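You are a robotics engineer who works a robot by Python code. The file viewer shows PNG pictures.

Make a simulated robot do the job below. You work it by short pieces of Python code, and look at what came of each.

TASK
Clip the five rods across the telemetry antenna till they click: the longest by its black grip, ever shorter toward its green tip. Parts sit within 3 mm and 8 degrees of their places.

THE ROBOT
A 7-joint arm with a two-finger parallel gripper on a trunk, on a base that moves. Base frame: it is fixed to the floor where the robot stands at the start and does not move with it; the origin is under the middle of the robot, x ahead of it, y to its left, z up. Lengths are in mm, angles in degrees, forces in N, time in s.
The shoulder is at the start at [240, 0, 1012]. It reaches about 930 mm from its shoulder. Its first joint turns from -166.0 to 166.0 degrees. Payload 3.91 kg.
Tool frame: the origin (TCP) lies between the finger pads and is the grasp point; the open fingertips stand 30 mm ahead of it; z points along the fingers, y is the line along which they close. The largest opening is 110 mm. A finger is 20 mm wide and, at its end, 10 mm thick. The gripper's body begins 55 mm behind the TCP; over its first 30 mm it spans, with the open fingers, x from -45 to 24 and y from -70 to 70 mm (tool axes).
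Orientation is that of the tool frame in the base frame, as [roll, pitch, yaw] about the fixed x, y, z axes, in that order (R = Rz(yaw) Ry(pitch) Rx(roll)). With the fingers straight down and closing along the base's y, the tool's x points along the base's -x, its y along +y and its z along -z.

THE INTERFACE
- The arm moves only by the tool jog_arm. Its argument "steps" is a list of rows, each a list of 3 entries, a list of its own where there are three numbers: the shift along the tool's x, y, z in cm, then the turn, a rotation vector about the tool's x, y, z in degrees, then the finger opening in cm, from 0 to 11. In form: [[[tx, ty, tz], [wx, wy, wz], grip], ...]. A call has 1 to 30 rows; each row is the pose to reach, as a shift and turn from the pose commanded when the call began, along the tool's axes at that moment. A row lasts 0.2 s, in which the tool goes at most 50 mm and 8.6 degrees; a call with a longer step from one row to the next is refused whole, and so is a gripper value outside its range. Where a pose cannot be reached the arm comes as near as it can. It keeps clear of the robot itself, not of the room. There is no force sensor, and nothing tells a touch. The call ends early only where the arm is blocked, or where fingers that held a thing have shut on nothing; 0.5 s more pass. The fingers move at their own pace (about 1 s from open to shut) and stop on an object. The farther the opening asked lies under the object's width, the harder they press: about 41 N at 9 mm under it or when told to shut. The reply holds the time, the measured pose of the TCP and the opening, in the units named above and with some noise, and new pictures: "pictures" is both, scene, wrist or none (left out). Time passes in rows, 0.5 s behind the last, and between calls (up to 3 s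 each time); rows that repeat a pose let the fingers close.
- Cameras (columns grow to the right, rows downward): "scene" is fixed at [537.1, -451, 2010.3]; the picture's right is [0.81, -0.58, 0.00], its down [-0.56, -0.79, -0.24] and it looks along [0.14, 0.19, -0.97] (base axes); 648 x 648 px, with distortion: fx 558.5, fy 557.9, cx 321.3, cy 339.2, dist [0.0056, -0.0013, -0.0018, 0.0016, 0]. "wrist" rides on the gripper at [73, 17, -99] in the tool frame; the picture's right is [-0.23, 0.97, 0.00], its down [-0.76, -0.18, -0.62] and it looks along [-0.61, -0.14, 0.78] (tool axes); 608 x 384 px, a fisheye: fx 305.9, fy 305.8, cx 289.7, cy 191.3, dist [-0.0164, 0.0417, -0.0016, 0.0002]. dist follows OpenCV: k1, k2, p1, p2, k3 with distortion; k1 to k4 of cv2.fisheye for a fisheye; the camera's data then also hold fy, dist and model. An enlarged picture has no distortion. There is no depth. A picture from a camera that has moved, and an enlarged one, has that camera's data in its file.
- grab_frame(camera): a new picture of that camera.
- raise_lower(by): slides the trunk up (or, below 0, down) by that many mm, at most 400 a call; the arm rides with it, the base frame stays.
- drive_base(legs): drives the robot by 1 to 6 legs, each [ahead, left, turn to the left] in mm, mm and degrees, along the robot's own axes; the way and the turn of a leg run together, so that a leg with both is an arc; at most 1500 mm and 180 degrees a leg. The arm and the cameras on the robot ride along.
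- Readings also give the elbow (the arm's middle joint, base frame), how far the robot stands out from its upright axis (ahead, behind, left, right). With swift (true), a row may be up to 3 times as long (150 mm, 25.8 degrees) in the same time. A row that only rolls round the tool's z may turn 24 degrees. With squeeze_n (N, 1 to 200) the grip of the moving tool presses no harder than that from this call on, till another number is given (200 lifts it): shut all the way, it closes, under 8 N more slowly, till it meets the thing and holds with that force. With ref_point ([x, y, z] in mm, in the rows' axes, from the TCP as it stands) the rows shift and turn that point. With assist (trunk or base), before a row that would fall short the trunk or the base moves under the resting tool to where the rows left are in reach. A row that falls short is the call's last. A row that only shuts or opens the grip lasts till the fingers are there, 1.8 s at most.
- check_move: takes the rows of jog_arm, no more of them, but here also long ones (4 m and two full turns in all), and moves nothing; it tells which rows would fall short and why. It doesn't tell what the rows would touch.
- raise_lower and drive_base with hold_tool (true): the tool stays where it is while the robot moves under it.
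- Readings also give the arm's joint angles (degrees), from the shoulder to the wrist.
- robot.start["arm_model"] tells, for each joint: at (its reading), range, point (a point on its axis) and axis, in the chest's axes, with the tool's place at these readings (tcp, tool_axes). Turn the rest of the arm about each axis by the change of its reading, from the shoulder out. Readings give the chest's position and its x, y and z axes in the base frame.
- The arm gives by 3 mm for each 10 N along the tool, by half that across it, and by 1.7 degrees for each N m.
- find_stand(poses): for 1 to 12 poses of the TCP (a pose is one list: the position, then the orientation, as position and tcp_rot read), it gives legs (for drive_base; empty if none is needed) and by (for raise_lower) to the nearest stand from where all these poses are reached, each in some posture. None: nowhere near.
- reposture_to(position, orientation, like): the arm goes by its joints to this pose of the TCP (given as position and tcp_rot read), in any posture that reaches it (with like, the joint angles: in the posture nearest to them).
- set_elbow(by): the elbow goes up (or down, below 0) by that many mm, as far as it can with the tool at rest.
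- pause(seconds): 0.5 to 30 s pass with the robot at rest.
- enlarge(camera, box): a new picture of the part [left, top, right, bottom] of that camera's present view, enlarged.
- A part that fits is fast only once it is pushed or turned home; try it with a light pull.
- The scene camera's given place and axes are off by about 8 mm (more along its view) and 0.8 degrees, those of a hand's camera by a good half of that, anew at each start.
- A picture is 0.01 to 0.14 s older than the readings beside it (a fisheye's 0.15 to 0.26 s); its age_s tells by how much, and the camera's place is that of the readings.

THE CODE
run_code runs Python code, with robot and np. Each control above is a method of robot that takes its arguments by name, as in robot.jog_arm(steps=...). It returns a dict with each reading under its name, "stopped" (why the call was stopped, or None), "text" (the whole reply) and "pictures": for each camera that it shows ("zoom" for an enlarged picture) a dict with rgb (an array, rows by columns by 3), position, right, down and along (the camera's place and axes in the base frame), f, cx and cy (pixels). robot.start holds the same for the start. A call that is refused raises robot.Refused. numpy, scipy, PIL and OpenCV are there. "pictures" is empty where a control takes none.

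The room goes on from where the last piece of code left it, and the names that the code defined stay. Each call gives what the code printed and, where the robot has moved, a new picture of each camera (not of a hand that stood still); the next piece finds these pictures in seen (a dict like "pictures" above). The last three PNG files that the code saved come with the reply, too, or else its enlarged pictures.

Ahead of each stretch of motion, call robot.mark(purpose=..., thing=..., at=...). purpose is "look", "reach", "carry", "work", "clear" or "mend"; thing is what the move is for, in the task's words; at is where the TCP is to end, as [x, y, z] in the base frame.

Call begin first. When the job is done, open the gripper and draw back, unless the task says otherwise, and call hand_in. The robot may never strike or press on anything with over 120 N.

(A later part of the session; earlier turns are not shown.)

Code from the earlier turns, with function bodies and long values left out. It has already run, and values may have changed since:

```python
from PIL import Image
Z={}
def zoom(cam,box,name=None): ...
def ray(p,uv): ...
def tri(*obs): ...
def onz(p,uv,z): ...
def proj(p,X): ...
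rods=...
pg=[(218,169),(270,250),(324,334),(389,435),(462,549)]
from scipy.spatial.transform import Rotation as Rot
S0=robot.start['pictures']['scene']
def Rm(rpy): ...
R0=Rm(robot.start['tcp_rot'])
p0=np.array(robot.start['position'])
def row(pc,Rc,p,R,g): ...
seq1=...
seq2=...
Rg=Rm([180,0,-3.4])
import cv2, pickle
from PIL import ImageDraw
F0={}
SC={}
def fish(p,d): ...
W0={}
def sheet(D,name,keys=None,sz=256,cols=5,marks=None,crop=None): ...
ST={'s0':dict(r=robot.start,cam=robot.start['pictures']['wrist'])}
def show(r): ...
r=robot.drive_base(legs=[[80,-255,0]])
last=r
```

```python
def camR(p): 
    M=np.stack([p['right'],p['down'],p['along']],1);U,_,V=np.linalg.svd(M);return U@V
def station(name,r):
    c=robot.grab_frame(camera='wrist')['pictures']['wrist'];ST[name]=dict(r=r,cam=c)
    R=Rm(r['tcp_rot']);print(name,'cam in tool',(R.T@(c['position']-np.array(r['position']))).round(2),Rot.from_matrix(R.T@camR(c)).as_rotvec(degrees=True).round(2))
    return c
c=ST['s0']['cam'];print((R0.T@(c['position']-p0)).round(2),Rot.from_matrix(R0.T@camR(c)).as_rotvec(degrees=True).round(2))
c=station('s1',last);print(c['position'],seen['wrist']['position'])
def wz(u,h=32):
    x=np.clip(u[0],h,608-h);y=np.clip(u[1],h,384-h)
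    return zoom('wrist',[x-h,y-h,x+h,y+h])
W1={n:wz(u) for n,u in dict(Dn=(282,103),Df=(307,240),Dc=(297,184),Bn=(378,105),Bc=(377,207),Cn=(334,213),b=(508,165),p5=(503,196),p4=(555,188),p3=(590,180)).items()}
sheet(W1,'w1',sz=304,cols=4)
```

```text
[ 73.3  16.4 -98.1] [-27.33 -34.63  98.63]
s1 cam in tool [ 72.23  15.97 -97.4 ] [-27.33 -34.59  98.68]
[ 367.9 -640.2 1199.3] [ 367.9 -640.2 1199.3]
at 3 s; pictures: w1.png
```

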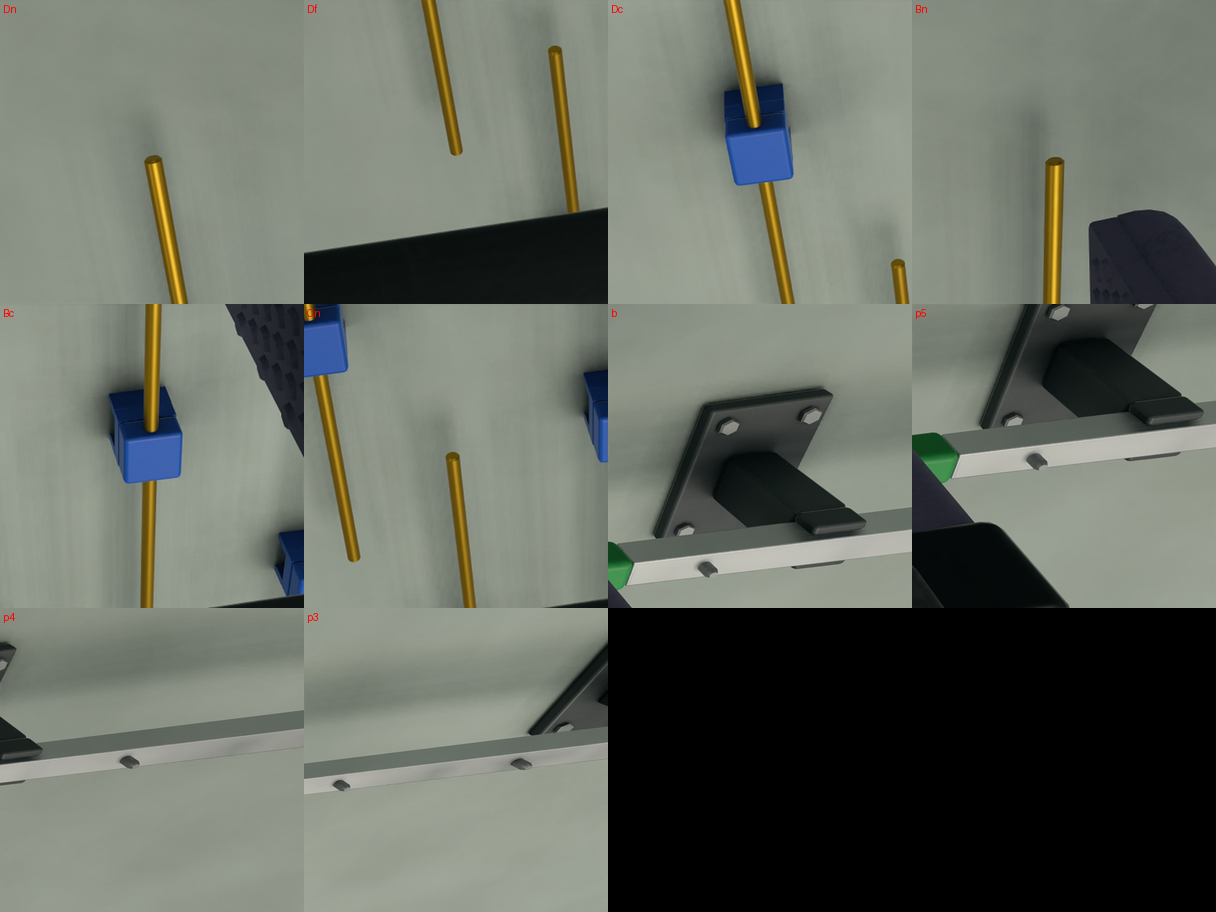

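```python
from scipy.optimize import least_squares
OBS=[] # (station, feature, unit ray in camera axes, sigma rad)
def cray(p,u):
    d=np.array([(u[0]-p['cx'])/p['f'],(u[1]-p['cy'])/p['f'],1]);return d/np.linalg.norm(d)
def unsheet(D,xy,sz,cols,crop=None):
    keys=list(D);i=int(xy[1]//sz)*cols+int(xy[0]//sz);p=D[keys[i]];w=p['rgb'].shape[1];off=0
    if crop: off=(w-crop)//2;w=crop
    return p,off+(np.array(xy)%sz+.5)*w/sz-.5
def addsheet(st,D,pts,sz,cols,crop=None,sig=.001):
    for n,xy in pts.items():
        p,u=unsheet(D,xy,sz,cols,crop);OBS.append((st,n,cray(p,u),sig))
addsheet('scene',SC,dict(b1=(96.5,104),b2=(297,100),b3=(500,94.5),b4=(701,100.5),a1=(904,98),a2=(1096,105),a3=(1301,103),a4=(100.5,302),p1=(300,301),p2=(496.5,302),p3=(699.5,295),p4=(900,298),p5=(1098,301),An=(1300,297),Af=(97,496),Ac=(305,500),Bn=(499.5,493),Bf=(695,495),Bc=(899,495),Cn=(1101,498),Cf=(1306,495),Cc=(101,702),Dn=(303,696),Df=(495,690),Dc=(700,696),En=(901,699),Ef=(1095,702),Ec=(1281,692)),200,7,300,.0003)
addsheet('s0',W0,dict(b1=(127.5,125),b2=(384.5,129),b3=(638,128),a2=(892,129),a1=(1147,126),a3=(123,380),p1=(378,379),p2=(639,382),Bn=(897,383),An=(1151.5,382),Cn=(130,637),Dn=(387,638),Bc=(641,638),Ec=(895,640),Ef=(1140,637),f1=(132,897),f2=(387,894),f3=(638,895),f4=(894,903)),256,5)
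addsheet('s1',W1,dict(Dn=(153,159),Df=(457,152),Dc=(761,157),Bn=(1055,161),Bc=(153,460),Cn=(452.5,456),b1=(729.5,427),b2=(812.5,415.5),b3=(686,531),p5=(1043,464),p4=(135,764),p3=(528,766),a3=(565,728)),304,4)
CT=np.array([72.8,16.5,-98.5]);CR=R0.T@camR(ST['s0']['cam'])
def BA(verbose=True,sp=.4,sr=.0008):
    global SOL
    feats=sorted({o[1] for o in OBS if o[1][0]!='f'});sts=sorted({o[0] for o in OBS if o[0]!='scene'})
    nS=len(sts);x0=np.concatenate([np.zeros(12+6*nS),[9.7,30,54.9],[840,910,855,863]]+[F0[f] for f in feats])
    def unpack(x):
        k=12+6*nS
        return x[:6],x[6:12],{s:x[12+6*i:18+6*i] for i,s in enumerate(sts)},x[k:k+3],x[k+3:k+7],{f:x[k+7+3*i:k+10+3*i] for i,f in enumerate(feats)}
    cR={s:camR(ST[s]['cam']) for s in sts};sR=camR(S0)
    def res(x,detail=False):
        sc,he,se,fg,zs,P=unpack(x);out=[];Rh=Rot.from_rotvec(he[3:]).as_matrix()
        C={'scene':(S0['position']+sc[:3],sR@Rot.from_rotvec(sc[3:]).as_matrix())}
        for s in sts:
            R=Rot.from_rotvec(se[s][3:]).as_matrix()@cR[s]
            C[s]=(ST[s]['cam']['position']+se[s][:3]+R@he[:3],R@Rh)
        det=[]
        for s,f,d,sig in OBS:
            if f[0]=='f':
                i=int(f[1]);X=np.array([fg[0]*(1 if i in(1,3) else -1),fg[2]*(-1 if i<3 else 1),fg[1]]);o,R=CT+CR@he[:3],CR@Rh
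            else: X=P[f];o,R=C[s]
            v=R.T@(X-o);L=np.linalg.norm(v);e=v/L-d;out.append(e/sig);det.append((s,f,round(float(np.linalg.norm(e)*L),2)))
        out+= [sc[:3]/10,sc[3:]/.014,he[:3]/5,he[3:]/.008,(fg-[9.7,30,54.9])/[.5,.7,.2]]
        for s in sts: out+=[se[s][:3]/sp,se[s][3:]/sr]
        for f in feats:
            j=0 if f[0] in 'ab' else 1 if f[0]=='p' else 2 if f[1] in 'nf' else 3 if f[1]=='c' else None
            if j is not None: out.append([(P[f][2]-zs[j])/.15])
        return (det,C) if detail else np.concatenate(out)
    s=least_squares(res,x0,x_scale='jac',loss='soft_l1',f_scale=2);sc,he,se,fg,zs,P=unpack(s.x)
    cov=np.linalg.pinv(s.jac.T@s.jac);sd=unpack(np.sqrt(np.diag(cov)))
    det,C=res(s.x,True);SOL=dict(sc=sc,he=he,se=se,P=P,zs=zs,C=C)
    print('cost',round(s.cost,1),'scene',sc[:3].round(1),np.degrees(sc[3:]).round(2),'he(tool)',(CR@he[:3]).round(2),np.degrees(he[3:]).round(2),'sd',sd[1][:3].round(2),'fg',fg.round(2),'zs',zs.round(1))
    if verbose:
        for f in feats:
            if f[0]=='p' or f[1]=='c': print(f,P[f].round(1),sd[5][f].round(1))
        for k in 'ABCDE':
            d=P[k+'f']-P[k+'n'];print(k,np.linalg.norm(d).round(1),np.degrees(np.arctan2(d[1],d[0])).round(2),((P[k+'f']+P[k+'n'])/2).round(1))
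        d=P['p1']-P['p5'];print('boom',np.degrees(np.arctan2(d[1],d[0]))-90)
        print({k:(v[:3].round(2).tolist(),np.degrees(v[3:]).round(2).tolist()) for k,v in se.items()})
        print(sorted(det,key=lambda t:-t[2])[:8])
BA()
```

```text
cost 19.4 scene [-4.5  4.8  0.3] [-0.02  0.76  0.14] he(tool) [5.57 6.03 0.19] [0.05 0.39 0.11] sd [0.32 0.64 0.81] fg [ 9.84 30.   54.88] zs [829.8 899.  844.1 848.7]
Ac [ 804.7 -492.1  848.7] [1.8 1.  1.7]
Bc [ 700.7 -565.3  848.7] [1.5 0.8 1.7]
Cc [ 860.8 -646.   848.7] [2.  1.2 1.7]
Dc [ 626.5 -682.2  848.7] [1.3 0.9 1.7]
Ec [709.1 229.  848.7] [2.4 3.2 1.7]
p1 [712.3  44.5 899. ] [2.1 2.2 1.6]
p2 [706.3 -49.5 899. ] [1.9 1.8 1.6]
p3 [ 700.4 -143.5  899. ] [1.7 1.5 1.6]
p4 [ 693.6 -252.4  899. ] [1.6 1.2 1.6]
p5 [ 685.8 -371.4  899. ] [1.5 1.  1.6]
A 275.6 -3.75 [ 805.  -491.9  844.1]
B 347.4 -3.41 [ 700.8 -565.3  844.1]
C 324.4 -3.05 [ 861.  -646.2  844.1]
D 252.1 -3.73 [ 626.6 -682.3  844.1]
E 298.6 -3.37 [710.1 225.3 844.1]
boom -3.6393065970955973
{'s0': ([-0.05, -0.02, -0.17], [-0.0, 0.01, -0.01]), 's1': ([0.05, 0.01, 0.17], [0.01, -0.02, 0.01])}
[('s0', 'Ec', 1.53), ('s0', 'Bc', 0.93), ('s0', 'p1', 0.81), ('s1', 'Bc', 0.74), ('s0', 'b3', 0.52), ('s0', 'p2', 0.49), ('s0', 'b2', 0.43), ('s0', 'f4', 0.41)]
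at 3 s; pictures: none, as the robot has not moved
```

```python
pc=np.array([440.3,-656.5,1101.4]);Rc=Rm([180,0,179.9]);gc=11.0
def plan(wps,R=None,g=None,v=45,acc=14,rad=60,vend=None,gspan=(0,1),rspan=(0,1),wmax=8.2):
    R=Rc if R is None else R;g=gc if g is None else g
    W=[pc]+[np.array(w,float) for w in wps];pts=[W[0]]
    for i in range(1,len(W)-1):
        a,b,c=W[i-1],W[i],W[i+1];la,lb=np.linalg.norm(a-b),np.linalg.norm(c-b)
        ra=min(rad,la*(.75 if i==1 else .5));rb=min(rad,lb*(.75 if i==len(W)-2 else .5))
        A=b+(a-b)/la*ra;B=b+(c-b)/lb*rb
        pts+=[(1-t)**2*A+2*t*(1-t)*b+t*t*B for t in np.linspace(0,1,20)]
    pts.append(W[-1]);pts=np.array(pts);s=np.r_[0,np.cumsum(np.linalg.norm(np.diff(pts,axis=0),axis=1))];L=max(s[-1],1e-6)
    w=Rot.from_matrix(Rc.T@R).as_rotvec();ang=np.degrees(np.linalg.norm(w))
    if ang>1e-3:
        v2=min(v,wmax/ang*L*(rspan[1]-rspan[0]));acc*=v2/v;v=v2
    v=min(v,np.sqrt(L*acc));ta=v/acc;T=L/v+ta;n=int(np.ceil(T));out=[]
    for t in np.linspace(0,T,n+1)[1:]:
        d=.5*acc*t*t if t<ta else L-.5*acc*(T-t)**2 if t>T-ta else v*(t-ta/2)
        u=d/L;fr=np.clip((u-rspan[0])/(rspan[1]-rspan[0]),0,1);fg=np.clip((u-gspan[0])/(gspan[1]-gspan[0]),0,1)
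        out.append((np.array([np.interp(d,s,pts[:,k]) for k in range(3)]),Rc@Rot.from_rotvec(w*fr).as_matrix(),gc+(g-gc)*fg))
    return out
def run(path,check=False,**kw):
    global pc,Rc,gc,last
    rows=[row(pc,Rc,p,R,round(g,3)) for p,R,g in path]
    if check:
        t=robot.check_move(steps=rows)['text']
        if 'every row' not in t: print(t);return None
    r=robot.jog_arm(steps=rows,**kw);last=r
    pc,Rc,gc=path[-1];print(len(rows),'rows; cmd',pc.round(2));show(r)
    if r['stopped']: print(r['text'])
    return r
robot.mark(purpose='reach',thing='the longest rod',at=[700.7,-565.3,862])
path=plan([[690,-569,1010],[700.7,-565.3,930]],Rm([180,0,-3.5]),5.0,gspan=(.2,.7))
run(path,check=True);station('s2',last);
```

```text
25 rows; cmd [ 700.7 -565.3  930. ]
{'stopped': None, 'time_s': 7.9, 'position': [700.8, -566.0, 929.7], 'tcp_rot': [-180.0, 0.3, -3.5], 'finger_gap': 50.0, 'joint angles': [-14.6, 109.6, 87.3, 102.6, 70.0, 88.3, -84.8], 'elbow': [656.7, -208.5, 1133.4], 'robot x, y, heading': [80.8, -257.2, -0.0], 'chest position': [221.9, -258.7, 1011.2]}
s2 cam in tool [ 73.54  18.31 -97.89] [-27.43 -34.41  98.7 ]
at 8 s; pictures: scene, wrist
```

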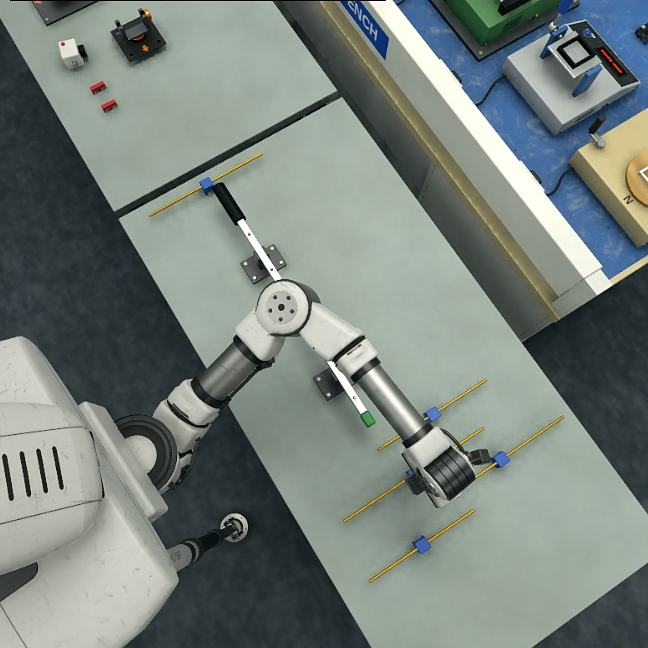

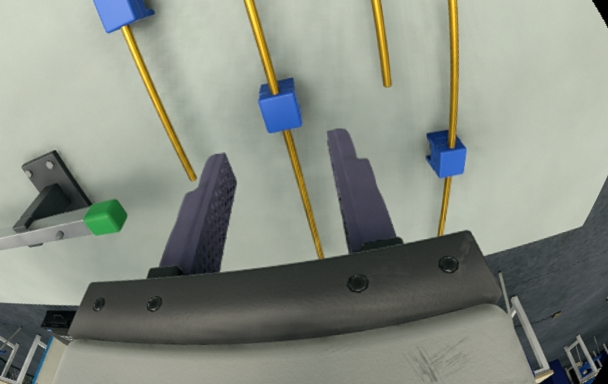

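```python
def fixw(p,st=None):
    q=dict(p)
    if st: o,R=SOL['C'][st]
    else:
        he=SOL['he'];R=camR(p);o=p['position']+R@he[:3];R=R@Rot.from_rotvec(he[3:]).as_matrix()
    q.update(position=o,right=R[:,0],down=R[:,1],along=R[:,2]);return q
def fixs(p): return fixw(p,'scene')
def wat(X,h=32):
    c=fixw(robot.grab_frame(camera='wrist')['pictures']['wrist']);return wz(fish(c,np.array(X)-c['position']),h)
P=SOL['P']
W2={n:wat(P[n],40 if n[1]=='c' else 32) for n in ['Bc','Dc','An','Cn','b3','b4','p5']}
mk={n:proj(fixw(W2[n]),P[n]) for n in W2}
sheet(W2,'w2',sz=380,cols=4,marks=mk)
```

```text
at 8 s; pictures: w2.png
```

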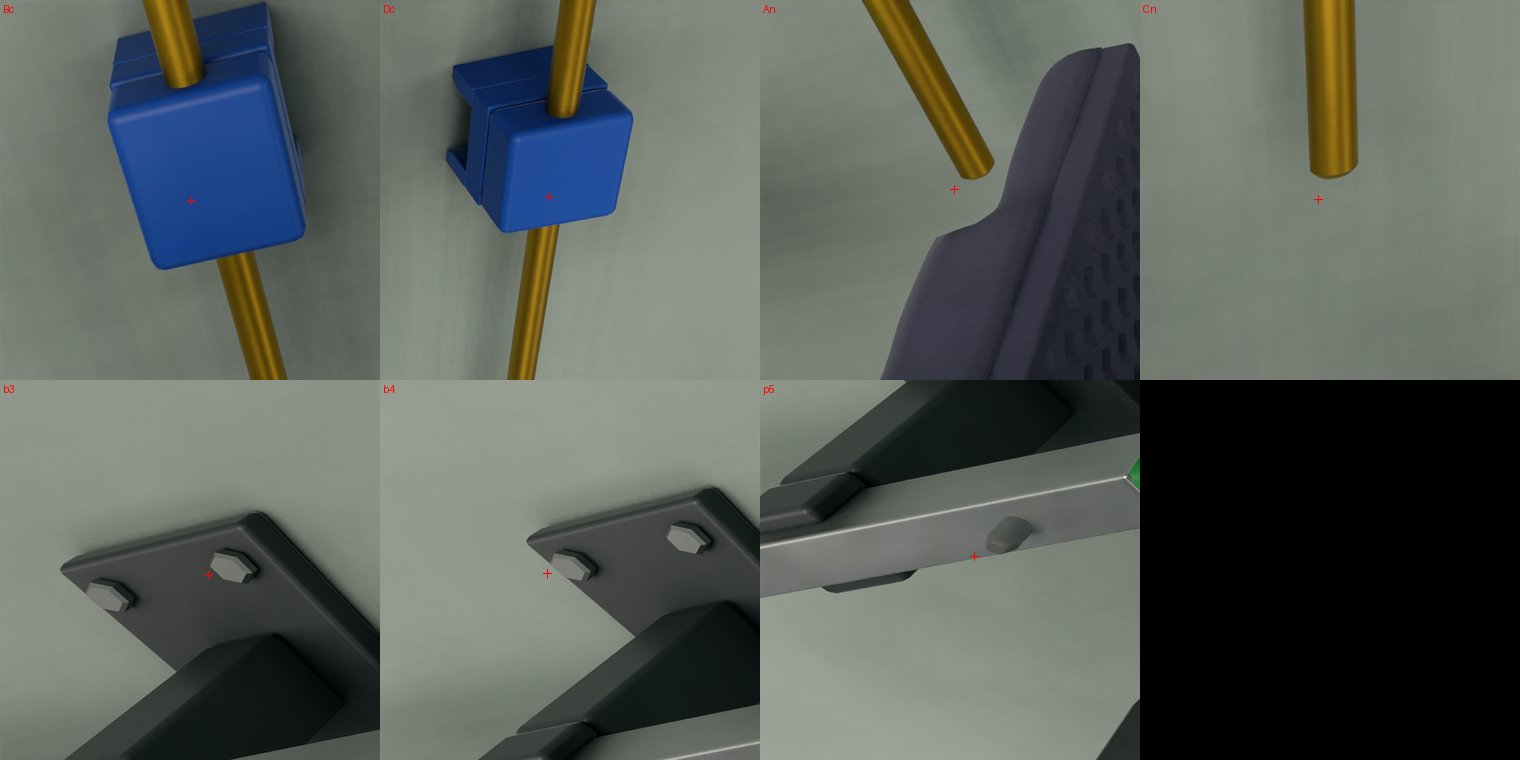

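```python
addsheet('s2',W2,dict(Bc=(210.6,179.8),Dc=(563.3,178.3),An=(977,169),Cn=(1334,168),b3=(230,568),b4=(570,566),p5=(999,547)),380,4)
OBS=[(s,f,d,sig*2.5 if f[1]=='c' and s!='scene' else sig) for s,f,d,sig in OBS]
BA()
zoom('wrist',[190,70,400,280],'hovB');
Image.fromarray(W2['Dc']['rgb']).resize((1216,1216),Image.LANCZOS).crop((150,80,900,830)).save('Dc.png')
```

```text
cost 32.3 scene [-7.4  5.5 -0.8] [-0.03  0.95  0.07] he(tool) [4.8 6.5 0.1] [0.26 0.15 0.14] sd [0.24 0.55 0.8 ] fg [ 9.79 29.99 54.82] zs [826.5 896.4 840.2 845.1]
Ac [ 805.8 -493.9  845.1] [0.7 0.7 1.2]
Bc [ 701.5 -567.3  845.1] [0.5 0.6 1.2]
Cc [ 862.3 -648.3  845.1] [0.8 0.8 1.2]
Dc [ 627.2 -684.8  845.1] [0.6 0.6 1.2]
Ec [709.2 228.3 845.1] [1.6 2.2 1.2]
p1 [712.5  43.1 896.4] [1.2 1.4 1. ]
p2 [706.5 -50.7 896.4] [1.1 1.1 1. ]
p3 [ 700.8 -144.9  896.4] [0.9 1.  1. ]
p4 [ 693.9 -253.8  896.4] [0.8 0.8 1. ]
p5 [ 685.8 -373.2  896.5] [0.6 0.7 1. ]
A 276.7 -3.74 [ 806.2 -493.8  840.2]
B 348.5 -3.45 [ 701.8 -567.3  840.2]
C 325.2 -3.04 [ 862.9 -648.6  840.1]
D 253.1 -3.76 [ 627.4 -684.8  840.2]
E 299.3 -3.28 [710.5 224.6 840.2]
boom -3.6641692281725398
{'s0': ([0.12, 0.1, -0.76], [0.02, 0.02, 0.0]), 's1': ([-0.18, -0.83, 0.21], [-0.03, -0.01, 0.03]), 's2': ([0.07, 0.59, 0.39], [0.02, 0.01, -0.09])}
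[('s0', 'Ec', 2.63), ('s0', 'Bc', 1.0), ('s0', 'Ef', 0.96), ('s1', 'a3', 0.95), ('s1', 'Bc', 0.91), ('s0', 'Dn', 0.81), ('s0', 'Cn', 0.67), ('s1', 'Bn', 0.64)]
hovB (608, 608, 3) {'position': array([ 773.6, -588.8, 1027.2]), 'right': array([-0.2848, -0.9586,  0.0022]), 'down': array([-0.7469,  0.2233,  0.6262]), 'along': array([-0.6008,  0.1767, -0.7796]), 'f': 801.5, 'cx': 287.0, 'cy': 354.7, 'age_s': 0.174}
at 8 s; pictures: hovB.png, Dc.png
```

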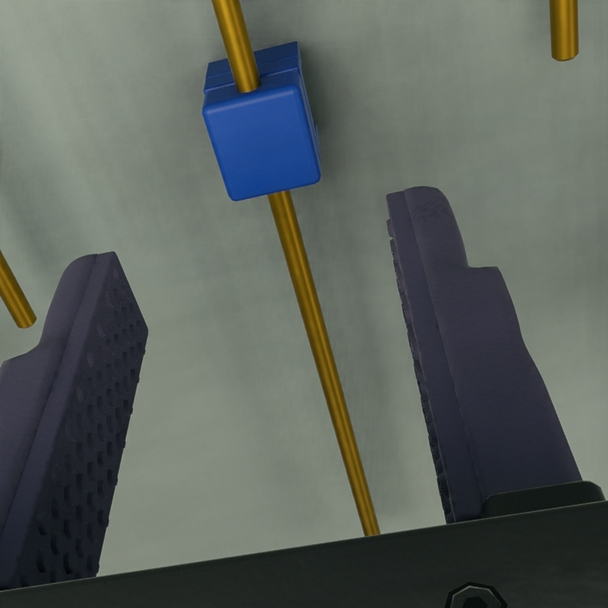

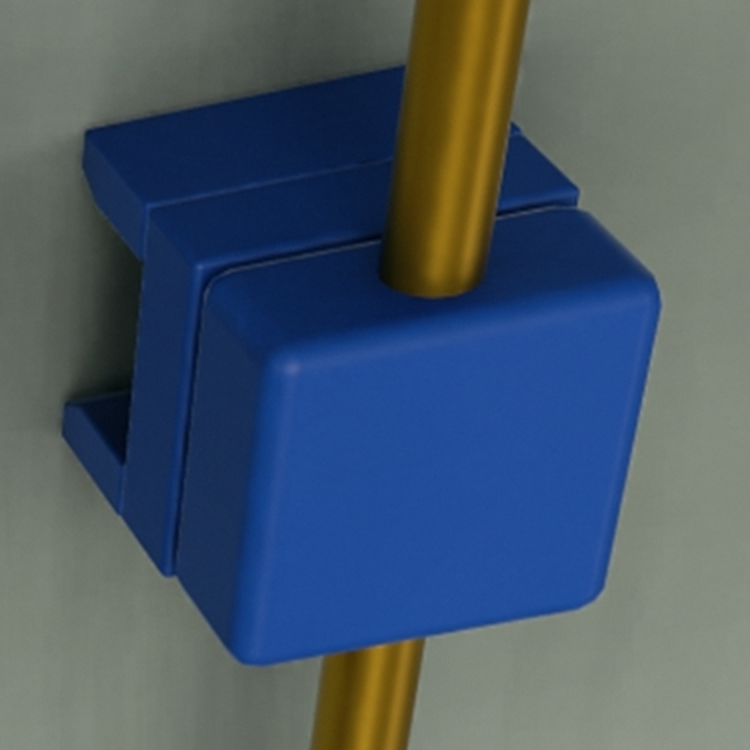

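```python
P=SOL['P']
def Rz(a): return Rm([0,0,a])
def loc(p,uv,C,yaw,ax,val):
    o,d=ray(p,uv);R=Rz(yaw);o=R.T@(o-C);d=R.T@d;return (o+d*(val-o[ax])/d[ax])
q=fixw(W2['Dc'],'s2');f=lambda u:(np.array(u)+[150,80]+.5)/2-.5
qs=fixs(Z['cB'])
print('scene outline',[loc(qs,u,P['Bc'],-3.45,2,-1).round(1) for u in [(400,278),(372,410),(240,380),(270,252)]])
for hy in (12,):
  for n,u in dict(top=(275,365),s1=(198,268),s2=(148,208),bot=(87,131),botin=(82,170),legin=(140,260),farlegin=(125,463),farlegout=(121,514),s1far=(168,576),fbot1=(64,402),fbot2=(62,435)).items(): print(n,loc(q,f(u),P['Dc'],-3.75,1,hy).round(1))
print(loc(q,f((578,195)),P['Dc'],-3.75,0,13).round(1),loc(q,f((198,268)),P['Dc'],-3.75,0,13).round(1))
qs=fixs(Z['tip'])
print('boom',[loc(qs,u,P['p5'],-3.66,2,-6).round(1) for u in [(421,503),(481,465),(351,350),(381,350)]])
for u in [(1127,477),(900,519),(1100,441),(1000,461)]:
    p,uv=unsheet(W2,u,380,4);print(loc(fixw(p,'s2'),uv,P['p5'],-3.66,0,8).round(1))
for u in [(1100,535),(1012,528)]:
    p,uv=unsheet(W2,u,380,4);print(loc(fixw(p,'s2'),uv,P['p5'],-3.66,2,-6).round(1))
```

```text
scene outline [array([12.8,  0.1, -1. ]), array([ -0.1, -11.9,  -1. ]), array([-12.7,   0.6,  -1. ]), array([ 0. , 12.1, -1. ])]
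top [13.9 12.   1.9]
s1 [14.2 12.  -9.9]
s2 [ 14.3  12.  -18. ]
bot [ 14.5  12.  -28.6]
botin [ 11.3  12.  -28.9]
legin [ 10.   12.  -18.4]
farlegin [ -6.3  12.  -17.8]
farlegout [-10.6  12.  -17.6]
s1far [-10.3  12.   -9.4]
fbot1 [ -8.   12.  -28.8]
fbot2 [-10.9  12.  -28.6]
[ 13.  -12.4 -11.7] [ 13.   11.2 -11.7]
boom [array([ -7.8, -34.4,  -6. ]), array([  7.7, -34.5,  -6. ]), array([-2.6,  1.5, -6. ]), array([ 2.9, -2. , -6. ])]
[  8.  -35.8  -5.5]
[ 8.  23.5 -5.9]
[  8.  -16.9 -21.6]
[  8.   10.4 -21.5]
[ -7.  -15.9  -6. ]
[-0.4  1.7 -6. ]
at 8 s; pictures: none, as the robot has not moved
```

```python
def toolcam(p):
    he=SOL['he'];R=CR@Rot.from_rotvec(he[3:]).as_matrix();q=dict(p)
    q.update(position=CT+CR@he[:3],right=R[:,0],down=R[:,1],along=R[:,2]);return q
def toolpose(c):
    R=camR(c)@CR.T;return c['position']-R@CT,R
q=toolcam(Z['hovB'])
for u in [(114,251),(149,332),(387,194)]: print(onz(q,u,30).round(2))
for s in ST:
    p,R=toolpose(ST[s]['cam']);print(s,p.round(2),Rot.from_matrix(R).as_euler('xyz',degrees=True).round(2),ST[s]['r']['position'],ST[s]['r']['tcp_rot'])
p,uv=unsheet(W2,(210.6,179.8),380,4)
for z in (844,845,846):print(onz(fixw(p),uv,z).round(2))
```

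```text
[  9.84 -25.46  30.  ]
[ -9.4  -25.33  30.  ]
[ 9.88 25.54 30.  ]
s0 [ 359.8 -399.3 1101.7] [-180.    0. -180.] [360.3, -399.2, 1102.1] [-180.0, 0.0, -180.0]
s1 [ 440.63 -656.81 1100.76] [ 1.7996e+02 -2.0000e-02  1.7987e+02] [440.1, -656.3, 1101.9] [-180.0, 0.0, 179.9]
s2 [ 701.5  -568.24  928.95] [179.79   0.24  -3.49] [700.8, -566.0, 929.7] [-180.0, 0.3, -3.5]
[ 701.13 -567.99  844.  ]
[ 701.55 -568.14  845.  ]
[ 701.97 -568.29  846.  ]
at 8 s; pictures: none, as the robot has not moved
```

```python
robot.mark(purpose='reach',thing='the longest rod',at=[700.8,-565.3,861.5])
path=plan([[700.8,-565.3,861.5]],g=4.0,v=25,acc=10)
path.append((path[-1][0],path[-1][1],0.0))
run(path);c=station('gB',last);p,R=toolpose(c);print(p.round(2),Rot.from_matrix(R).as_euler('xyz',degrees=True).round(2))
zoom('wrist',[220,95,350,225],'gB');
```

```text
7 rows; cmd [ 700.8 -565.3  861.5]
{'stopped': None, 'time_s': 10.1, 'position': [701.3, -565.8, 860.5], 'tcp_rot': [179.9, 0.1, -3.5], 'finger_gap': 23.5, 'joint angles': [-14.2, 105.2, 93.6, 105.5, 76.1, 82.6, -86.5], 'elbow': [667.7, -205.9, 1106.0], 'robot x, y, heading': [80.8, -257.2, -0.0], 'chest position': [221.9, -258.7, 1011.2]}
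gB cam in tool [ 72.84  17.85 -98.3 ] [-27.31 -34.59  98.73]
[ 701.34 -567.12  860.24] [ 1.7986e+02  7.0000e-02 -3.5800e+00]
gB (608, 608, 3) {'position': array([ 773.1, -587.9,  958.7]), 'right': array([-2.864e-01, -9.581e-01,  4.000e-04]), 'down': array([-0.7485,  0.224 ,  0.6241]), 'along': array([-0.5981,  0.1785, -0.7814]), 'f': 1359.5, 'cx': 326.6, 'cy': 453.2, 'age_s': 0.171}
at 10 s; pictures: scene, wrist, gB.png
```

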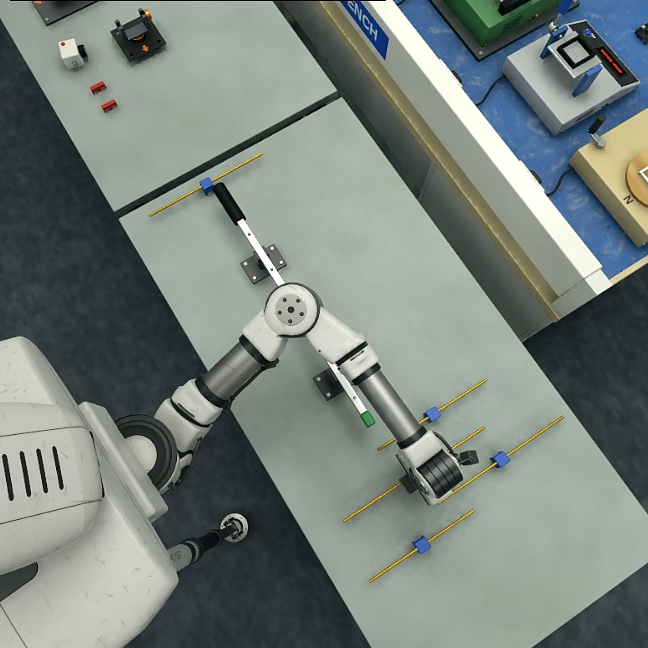

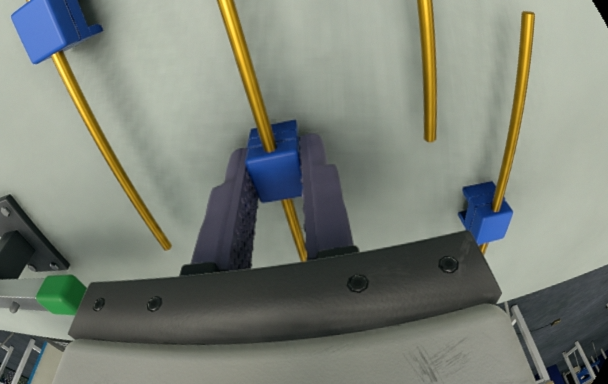

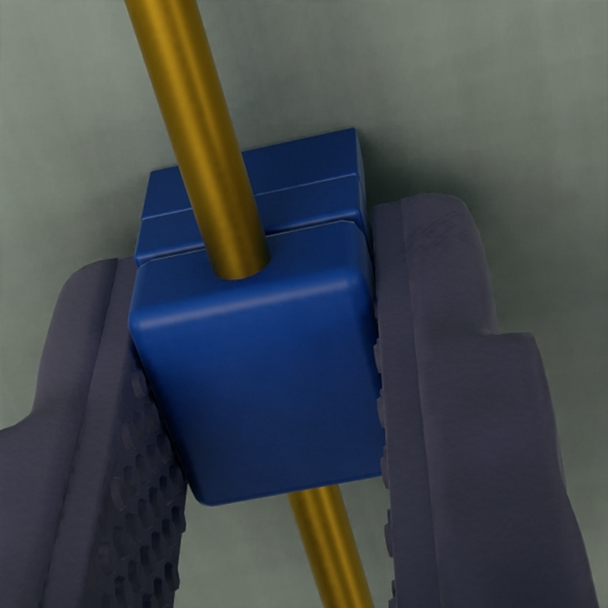

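```python
P=SOL['P']
W3={n:wat(P[n],32) for n in ['An','Cn','Df','b3','b1','Dc']}
mk={n:proj(fixw(W3[n]),P[n]) for n in W3}
sheet(W3,'w3',sz=380,cols=3,marks=mk)
q=toolcam(Z['gB'])
for a,b in [((151,171),(355,128)),((143,219),(357,174)),((136,265),(359,219))]:
    print(loc(q,a,np.zeros(3),0,0,13).round(2),loc(q,b,np.zeros(3),0,0,13).round(2))
```

```text
[ 13.   -12.39  43.3 ] [13.   11.44 42.99]
[ 13.   -12.09  31.89] [13.   11.45 31.81]
[ 13.   -11.77  22.09] [13.   11.46 22.06]
at 10 s; pictures: w3.png
```

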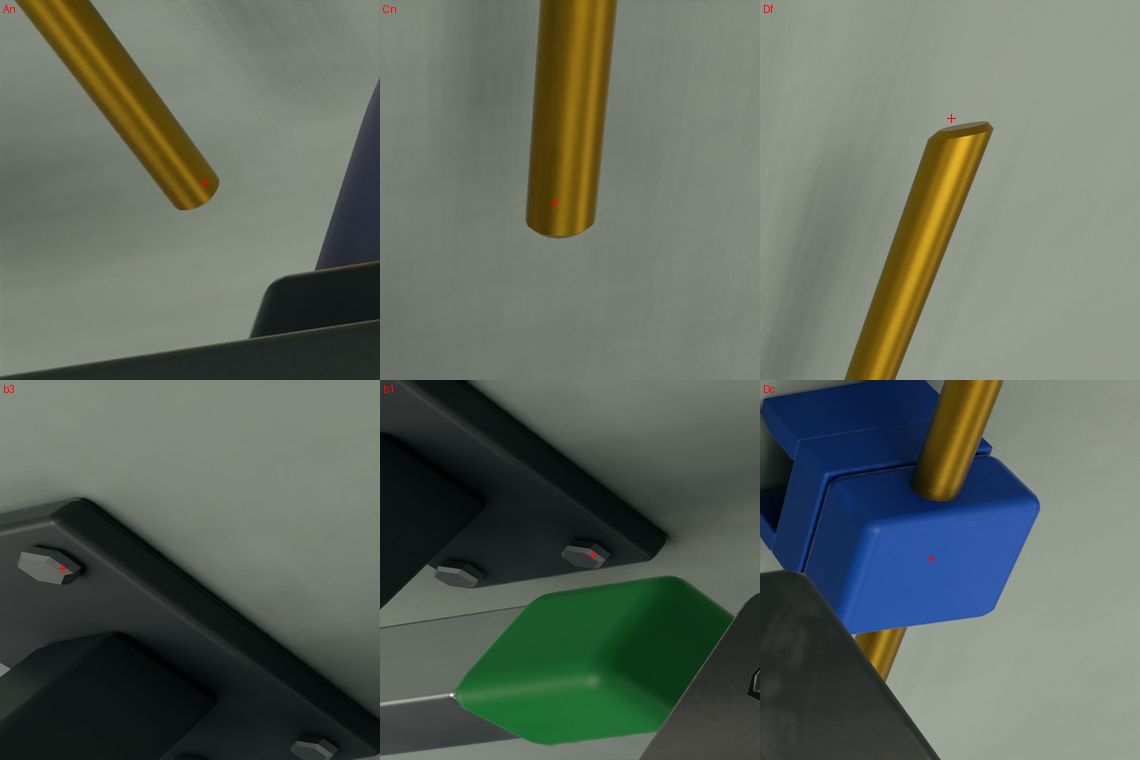

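```python
addsheet('gB',W3,dict(An=(199,195),Cn=(560,224),Df=(963,126),b3=(44,567),b1=(583,555),b2=(456,576)),380,3)
GAP={'s0':109.85,'s2':50.0}
for f_,u in [('f1',(114,251)),('f2',(149,332)),('f3',(387,194))]: OBS.append(('s2',f_,cray(Z['hovB'],u),.001))
CR=Rot.from_rotvec([-27.34,-34.57,98.68],degrees=True).as_matrix()
CT=np.array([73.,17.1,-98.6])
def BA(verbose=True,sp=.55,sr=.0015):
    global SOL
    feats=sorted({o[1] for o in OBS if o[1][0]!='f'});sts=sorted({o[0] for o in OBS if o[0]!='scene'})
    nS=len(sts);x0=np.concatenate([SOL['sc'],SOL['he'],np.zeros(6*nS),[9.7,30,.7],SOL['zs']]+[SOL['P'].get(f,F0.get(f)) for f in feats])
    def unpack(x):
        k=12+6*nS
        return x[:6],x[6:12],{s:x[12+6*i:18+6*i] for i,s in enumerate(sts)},x[k:k+3],x[k+3:k+7],{f:x[k+7+3*i:k+10+3*i] for i,f in enumerate(feats)}
    TP={}
    for s in sts:
        p,R=toolpose(ST[s]['cam']);r=ST[s]['r']
        TP[s]=((p+np.array(r['position']))/2,Rot.from_matrix([R,Rm(r['tcp_rot'])]).mean().as_matrix())
    sR=camR(S0)
    def res(x,detail=False):
        sc,he,se,fg,zs,P=unpack(x);out=[];Rh=CR@Rot.from_rotvec(he[3:]).as_matrix();th=CT+CR@he[:3]
        C={'scene':(S0['position']+sc[:3],sR@Rot.from_rotvec(sc[3:]).as_matrix())};T={}
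        for s in sts:
            R=Rot.from_rotvec(se[s][3:]).as_matrix()@TP[s][1];p=TP[s][0]+se[s][:3]
            C[s]=(p+R@th,R@Rh);T[s]=(p,R)
        det=[]
        for s,f,d,sig in OBS:
            if f[0]=='f':
                i=int(f[1]);X=np.array([fg[0]*(1 if i in(1,3) else -1),(GAP[s]/2+fg[2])*(-1 if i<3 else 1),fg[1]]);o,R=th,Rh
            else: X=P[f];o,R=C[s]
            v=R.T@(X-o);L=np.linalg.norm(v);e=v/L-d;out.append(e/np.hypot(sig,.15/L));det.append((s,f,round(float(np.linalg.norm(e)*L),2)))
        out+= [sc[:3]/10,sc[3:]/.014,he[:3]/5,he[3:]/.008,(fg-[9.7,30,.7])/[.5,.7,.6]]
        for s in sts: out+=[se[s][:3]/sp,se[s][3:]/sr]
        for f in feats:
            j=0 if f[0] in 'ab' else 1 if f[0]=='p' else 2 if f[1] in 'nf' else 3 if f[1]=='c' else None
            if j is not None: out.append([(P[f][2]-zs[j])/.15])
        return (det,C,T) if detail else np.concatenate(out)
    s=least_squares(res,x0,x_scale='jac',loss='soft_l1',f_scale=2);sc,he,se,fg,zs,P=unpack(s.x)
    cov=np.linalg.pinv(s.jac.T@s.jac);sd=unpack(np.sqrt(np.diag(cov)))
    det,C,T=res(s.x,True);SOL=dict(sc=sc,he=he,se=se,P=P,zs=zs,C=C,T=T)
    print('cost',round(s.cost,1),'scene',sc[:3].round(1),np.degrees(sc[3:]).round(2),'he(tool)',(CR@he[:3]).round(2),np.degrees(he[3:]).round(2),'sd',sd[1][:3].round(2),'fg',fg.round(2),'zs',zs.round(1))
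    if verbose:
        for f in feats:
            if f[0]=='p' or f[1]=='c': print(f,P[f].round(1),sd[5][f].round(1))
        for k in 'ABCDE':
            d=P[k+'f']-P[k+'n'];print(k,np.linalg.norm(d).round(1),np.degrees(np.arctan2(d[1],d[0])).round(2),((P[k+'f']+P[k+'n'])/2).round(1))
        d=P['p1']-P['p5'];print('boom',np.degrees(np.arctan2(d[1],d[0]))-90)
        print({k:(v[:3].round(2).tolist(),np.degrees(v[3:]).round(2).tolist()) for k,v in se.items()})
        print(sorted(det,key=lambda t:-t[2])[:8])
BA()
q=toolcam(Z['gB'])
for x in (13,12):
  for a,b in [((151,171),(355,128)),((143,219),(357,174)),((136,265),(359,219))]:
    print(loc(q,a,np.zeros(3),0,0,x).round(2),loc(q,b,np.zeros(3),0,0,x).round(2))
p,R=SOL['T']['gB'];print(p,R.T@(SOL['P']['Bc']-p))
```

```text
cost 29.7 scene [-9.6  3.4  4.5] [0.18 0.96 0.11] he(tool) [ 6.09  5.91 -1.31] [0.03 0.27 0.13] sd [0.25 0.53 0.94] fg [ 9.86 30.04  0.71] zs [829.  899.2 843.5 848.5]
Ac [ 806.5 -493.   848.5] [0.8 0.7 1.2]
Bc [ 701.8 -566.5  848.5] [0.5 0.5 1.2]
Cc [ 862.9 -647.7  848.5] [0.9 0.8 1.2]
Dc [ 627.3 -683.9  848.5] [0.6 0.6 1.2]
Ec [710.6 231.9 848.5] [1.8 2.2 1.2]
p1 [713.7  46.  899.2] [1.4 1.4 1.1]
p2 [707.6 -48.4 899.2] [1.2 1.2 1.1]
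p3 [ 701.6 -142.9  899.2] [1.  1.  1.1]
p4 [ 694.7 -252.3  899.2] [0.9 0.8 1.1]
p5 [ 686.6 -371.8  899.2] [0.6 0.6 1.1]
A 277.5 -3.75 [ 807.  -492.9  843.5]
B 349.3 -3.48 [ 702.2 -566.5  843.5]
C 326.3 -3.13 [ 863.4 -648.   843.5]
D 253.6 -3.79 [ 627.6 -683.9  843.5]
E 300.4 -3.25 [712.  228.2 843.5]
boom -3.7104525683548246
{'gB': ([-0.09, -0.02, -0.43], [0.0, 0.01, 0.17]), 's0': ([-0.05, 0.28, -0.53], [0.05, 0.04, 0.01]), 's1': ([0.21, -0.68, 0.06], [-0.02, -0.03, -0.01]), 's2': ([-0.04, 0.34, 1.2], [0.01, 0.01, -0.39])}
[('s0', 'Ec', 2.24), ('s0', 'Bc', 1.26), ('s1', 'Bc', 0.83), ('s0', 'f4', 0.72), ('s1', 'a3', 0.53), ('s0', 'Ef', 0.52), ('s0', 'b3', 0.48), ('s0', 'p1', 0.48)]
[ 13.   -12.58  43.59] [13.   11.57 43.29]
[ 13.   -12.32  32.1 ] [13.   11.56 32.04]
[ 13.   -12.02  22.23] [13.   11.56 22.21]
[ 12.   -13.11  45.76] [12.   11.4  45.46]
[ 12.   -12.85  34.09] [12.   11.39 34.03]
[ 12.   -12.55  24.08] [12.   11.38 24.05]
[ 701.12726359 -566.14447335  859.91071603] [ 0.76082533  0.29139262 11.43033184]
at 10 s; pictures: none, as the robot has not moved
```

```python
robot.mark(purpose='carry',thing='the longest rod',at=[713.7,46,926])
path=plan([[700.8,-565.3,1000],[713,30,1000],[713.4,46.3,983]],Rm([180,0,-3.7]),rad=90)
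run(path,check=True);c=station('h1',last);p,R=toolpose(c);print(p.round(2),Rot.from_matrix(R).as_euler('xyz',degrees=True).round(2))
zoom('wrist',[205,70,355,220],'h1');
```

```text
20 rows; cmd [713.4  46.3 983. ]
{'stopped': None, 'time_s': 14.5, 'position': [715.3, 44.2, 980.7], 'tcp_rot': [179.9, 0.1, -3.5], 'finger_gap': 23.5, 'joint angles': [-88.6, 104.0, 76.2, 97.6, 73.9, 101.5, -8.9], 'elbow': [365.4, 86.3, 1106.5], 'robot x, y, heading': [80.8, -257.2, -0.0], 'chest position': [222.0, -258.7, 1011.3]}
h1 cam in tool [ 72.19  17.09 -99.1 ] [-27.35 -34.58  98.78]
[714.52  44.33 981.2 ] [ 1.7987e+02  1.1000e-01 -3.6000e+00]
h1 (608, 608, 3) {'position': array([ 786.5,   22.9, 1079.7]), 'right': array([-0.2871, -0.9579,  0.0012]), 'down': array([-0.7482,  0.2251,  0.6242]), 'along': array([-0.5982,  0.1782, -0.7813]), 'f': 1145.5, 'cx': 344.7, 'cy': 495.7, 'age_s': 0.197}
at 15 s; pictures: scene, wrist, h1.png
```

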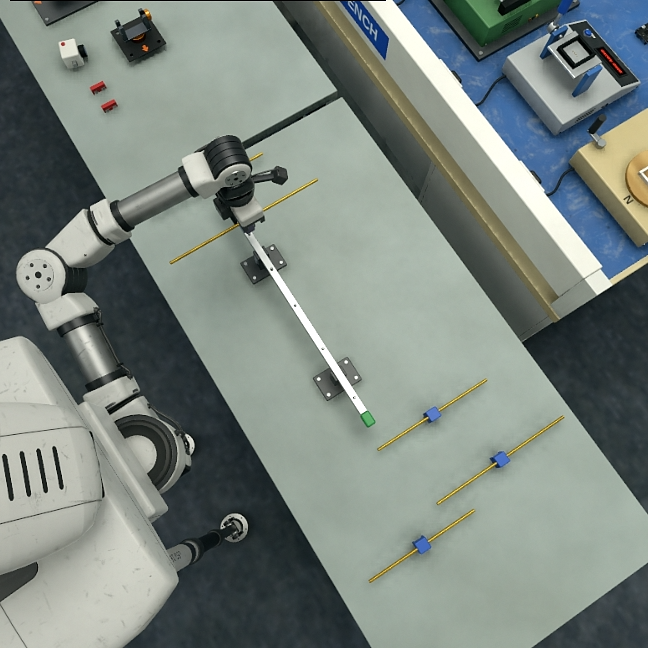

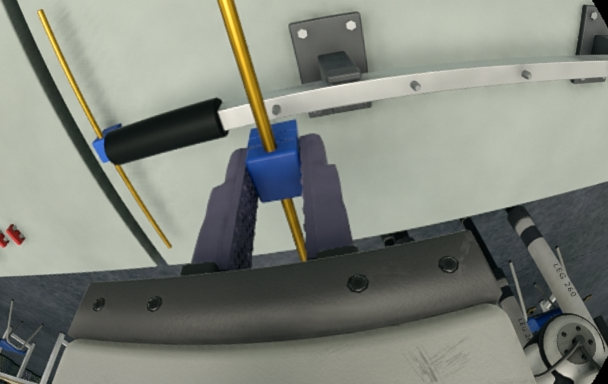

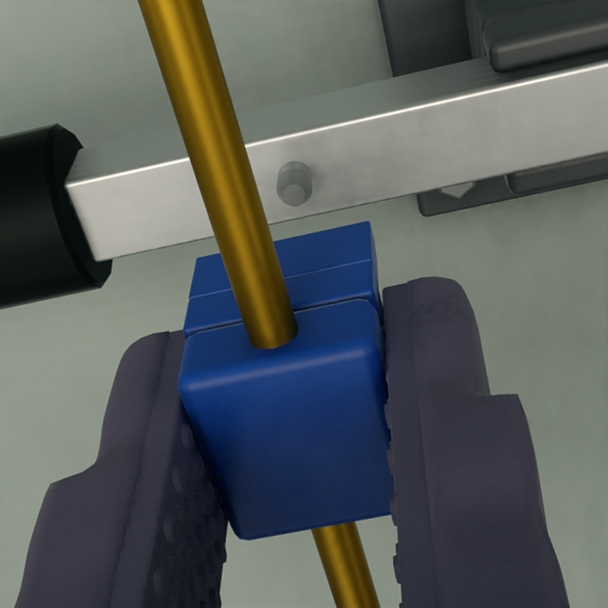

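```python
P=SOL['P']
W4={n:wat(P[n],32) for n in ['p1','p2','p3','a3','a4','En','Ef','b4']}
mk={n:proj(fixw(W4[n]),P[n]) for n in W4}
sheet(W4,'w4',sz=380,cols=4,marks=mk)
zoom('scene',[160,140,330,310],'sB');
```

```text
sB (648, 648, 3) {'position': array([ 537.1, -451. , 2010.3]), 'right': array([ 0.8141, -0.5808,  0.    ]), 'down': array([-0.5644, -0.7911, -0.2358]), 'along': array([ 0.137 ,  0.192 , -0.9718]), 'f': 2127.7, 'cx': 614.8, 'cy': 758.4, 'age_s': 0.1}
at 15 s; pictures: w4.png, sB.png
```

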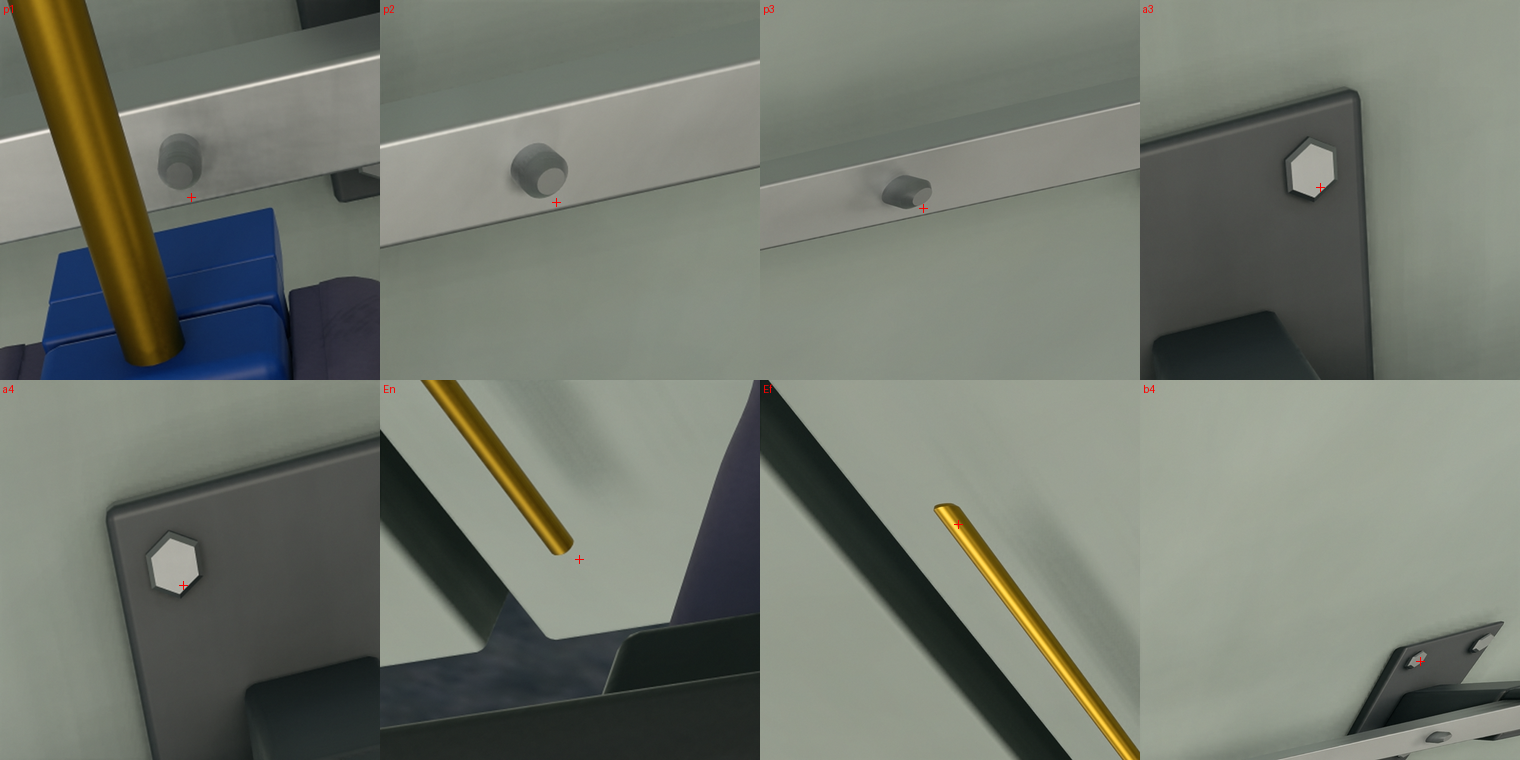

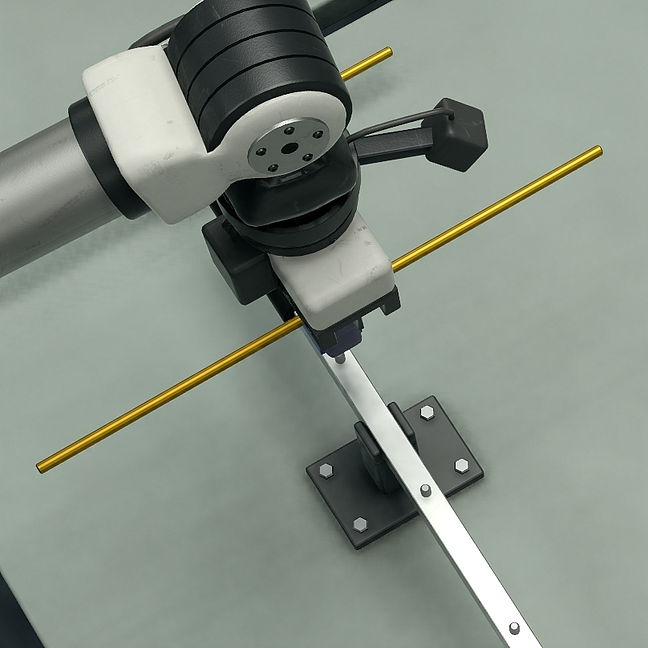

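```python
addsheet('h1',W4,dict(p1=(179.5,175.5),p2=(551,181.5),p3=(922,196),a3=(1312.5,170.5),a4=(174.5,566.5),En=(563,548),Ef=(945,505.5),b4=(1418.5,660),b3=(1485,643)),380,4)
BA(sr=.0025)
def rodend(p,toward):
    # p: zoom with one rod end near its middle; returns pixel of the end on the axis
    im=p['rgb'].astype(float);y=(im[...,0]-im[...,2])/(im.sum(2)+30)
    m=(y>.14).astype(np.uint8);n,l,st,ce=cv2.connectedComponentsWithStats(m)
    yy,xx=np.nonzero(m&(st[l,4]>300));c=np.array(m.shape[::-1])/2
    j=np.argmin((xx-c[0])**2+(yy-c[1])**2);yy,xx=np.nonzero(l==l[yy[j],xx[j]]);X=np.c_[xx,yy].astype(float)
    d=np.array(toward,float);d/=np.linalg.norm(d);nn=np.array([-d[1],d[0]])
    s=X@d;t=X@nn;e=s.max();k=(s>e-80)&(s<=e-20);w=k.sum()/60
    end=e-20+(s>e-20).sum()/w
    return d*end+nn*t[k].mean()
def held(L,center,yaw=-3.7):
    e=Rz(yaw)[:,0]*L/2;S=fixs(S0);u=[proj(S,center-e),proj(S,center+e)];out=[];D={};mk={}
    for i in (0,1):
        p=zoom('scene',[u[i][0]-24,u[i][1]-24,u[i][0]+24,u[i][1]+24]);D[str(i)]=p
        try: uv=rodend(p,u[i]-u[1-i]);mk[str(i)]=uv;out.append(onz(fixs(p),uv,center[2]))
        except Exception as ex: out.append(np.full(3,np.nan))
    d=out[1]-out[0];m=(out[0]+out[1])/2
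    print('scene rod: len',np.linalg.norm(d).round(1),'yaw',np.degrees(np.arctan2(d[1],d[0])).round(2),'mid',m.round(2),'from ends',(out[0]+e).round(1),(out[1]-e).round(1))
    sheet(D,'ends',sz=300,cols=2,marks=mk);return m
P=SOL['P'];p,R=SOL['T']['h1'];print('tool',p.round(2),Rot.from_matrix(R).as_euler('xyz',degrees=True).round(2))
q=toolcam(Z['h1'])
for x in (13,):
  for a,b in [((197,258),(369,221)),((190,298),(371,260))]:
    print(loc(q,a,np.zeros(3),0,0,x).round(2),loc(q,b,np.zeros(3),0,0,x).round(2))
print('peg in tool',(R.T@(P['p1']-p)).round(2))
zb=(R.T@(P['p1']-p))[2]+6
print('boom edges',[onz(q,u,zb).round(2) for u in [(70,183),(600,66),(100,262),(410,195)]])
m=held(349.3,p+[0,0,-17])
for k in 'ABCDE':
    S=fixs(S0);dd=proj(S,P[k+'f'])-proj(S,P[k+'n'])
    a=onz(fixs(SC[k+'n']),rodend(SC[k+'n'],-dd),SOL['zs'][2]);b=onz(fixs(SC[k+'f']),rodend(SC[k+'f'],dd),SOL['zs'][2]);print(k,np.linalg.norm(b-a).round(2),((a+b)/2).round(2))
```

```text
cost 30.0 scene [-6.3  0.8  5.8] [0.21 0.82 0.39] he(tool) [ 5.9   6.02 -1.3 ] [0.07 0.22 0.22] sd [0.27 0.54 0.84] fg [ 9.82 30.05  0.7 ] zs [828.2 898.6 842.8 848. ]
Ac [ 807.  -493.7  848. ] [0.6 0.6 1.2]
Bc [ 701.9 -566.8  848. ] [0.5 0.5 1.2]
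Cc [ 862.6 -648.7  848. ] [0.7 0.7 1.2]
Dc [ 626.8 -683.9  848. ] [0.6 0.6 1.2]
Ec [714.3 233.4 848. ] [1.  1.1 1.2]
p1 [716.6  46.8 898.6] [0.7 0.6 1. ]
p2 [710.1 -48.  898.6] [0.6 0.5 1. ]
p3 [ 703.9 -142.7  898.6] [0.6 0.5 1. ]
p4 [ 696.2 -252.3  898.6] [0.6 0.6 1. ]
p5 [ 687.6 -372.   898.7] [0.5 0.5 1. ]
A 277.6 -4.0 [ 807.4 -493.6  842.8]
B 349.5 -3.69 [ 702.3 -566.9  842.8]
C 326.3 -3.35 [ 863.1 -648.9  842.8]
D 253.8 -4.0 [ 627.2 -684.1  842.8]
E 300.9 -3.61 [715.7 229.7 842.8]
boom -3.95800915566835
{'gB': ([0.17, -0.17, -0.77], [-0.04, 0.01, 0.09]), 'h1': ([-0.52, 0.05, 0.7], [-0.0, 0.05, 0.11]), 's0': ([0.29, 0.54, -0.56], [0.12, 0.05, -0.04]), 's1': ([-0.0, -0.45, -0.1], [0.0, 0.01, -0.1]), 's2': ([0.04, 0.06, 0.77], [0.02, 0.03, -0.59])}
[('s0', 'Ec', 1.94), ('s0', 'Bc', 1.45), ('s0', 'f4', 0.88), ('s1', 'Bc', 0.76), ('s0', 'p1', 0.65), ('s1', 'a3', 0.59), ('s0', 'p2', 0.57), ('s0', 'b3', 0.55)]
tool [714.39  44.31 981.64] [ 1.7988e+02  1.5000e-01 -3.4400e+00]
[ 13.   -12.47  43.51] [13.   11.68 43.34]
[ 13.   -12.27  32.16] [13.   11.7  31.98]
peg in tool [ 2.25 -2.76 82.99]
boom edges [array([ 10.72, -40.78,  88.99]), array([ 9.8 , 50.35, 88.99]), array([ -4.64, -41.09,  88.99]), array([-4.89, 16.04, 88.99])]
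scene rod: len 350.2 yaw -3.55 mid [715.59  44.92 964.64] from ends [715.1  44.5 964.6] [716.1  45.3 964.6]
A 278.56 [ 807.48 -493.42  842.84]
B 350.35 [ 702.21 -566.75  842.84]
C 326.95 [ 863.06 -648.74  842.84]
D 254.03 [ 626.91 -683.96  842.84]
E 301.98 [715.74 229.93 842.84]
at 15 s; pictures: ends.png
```

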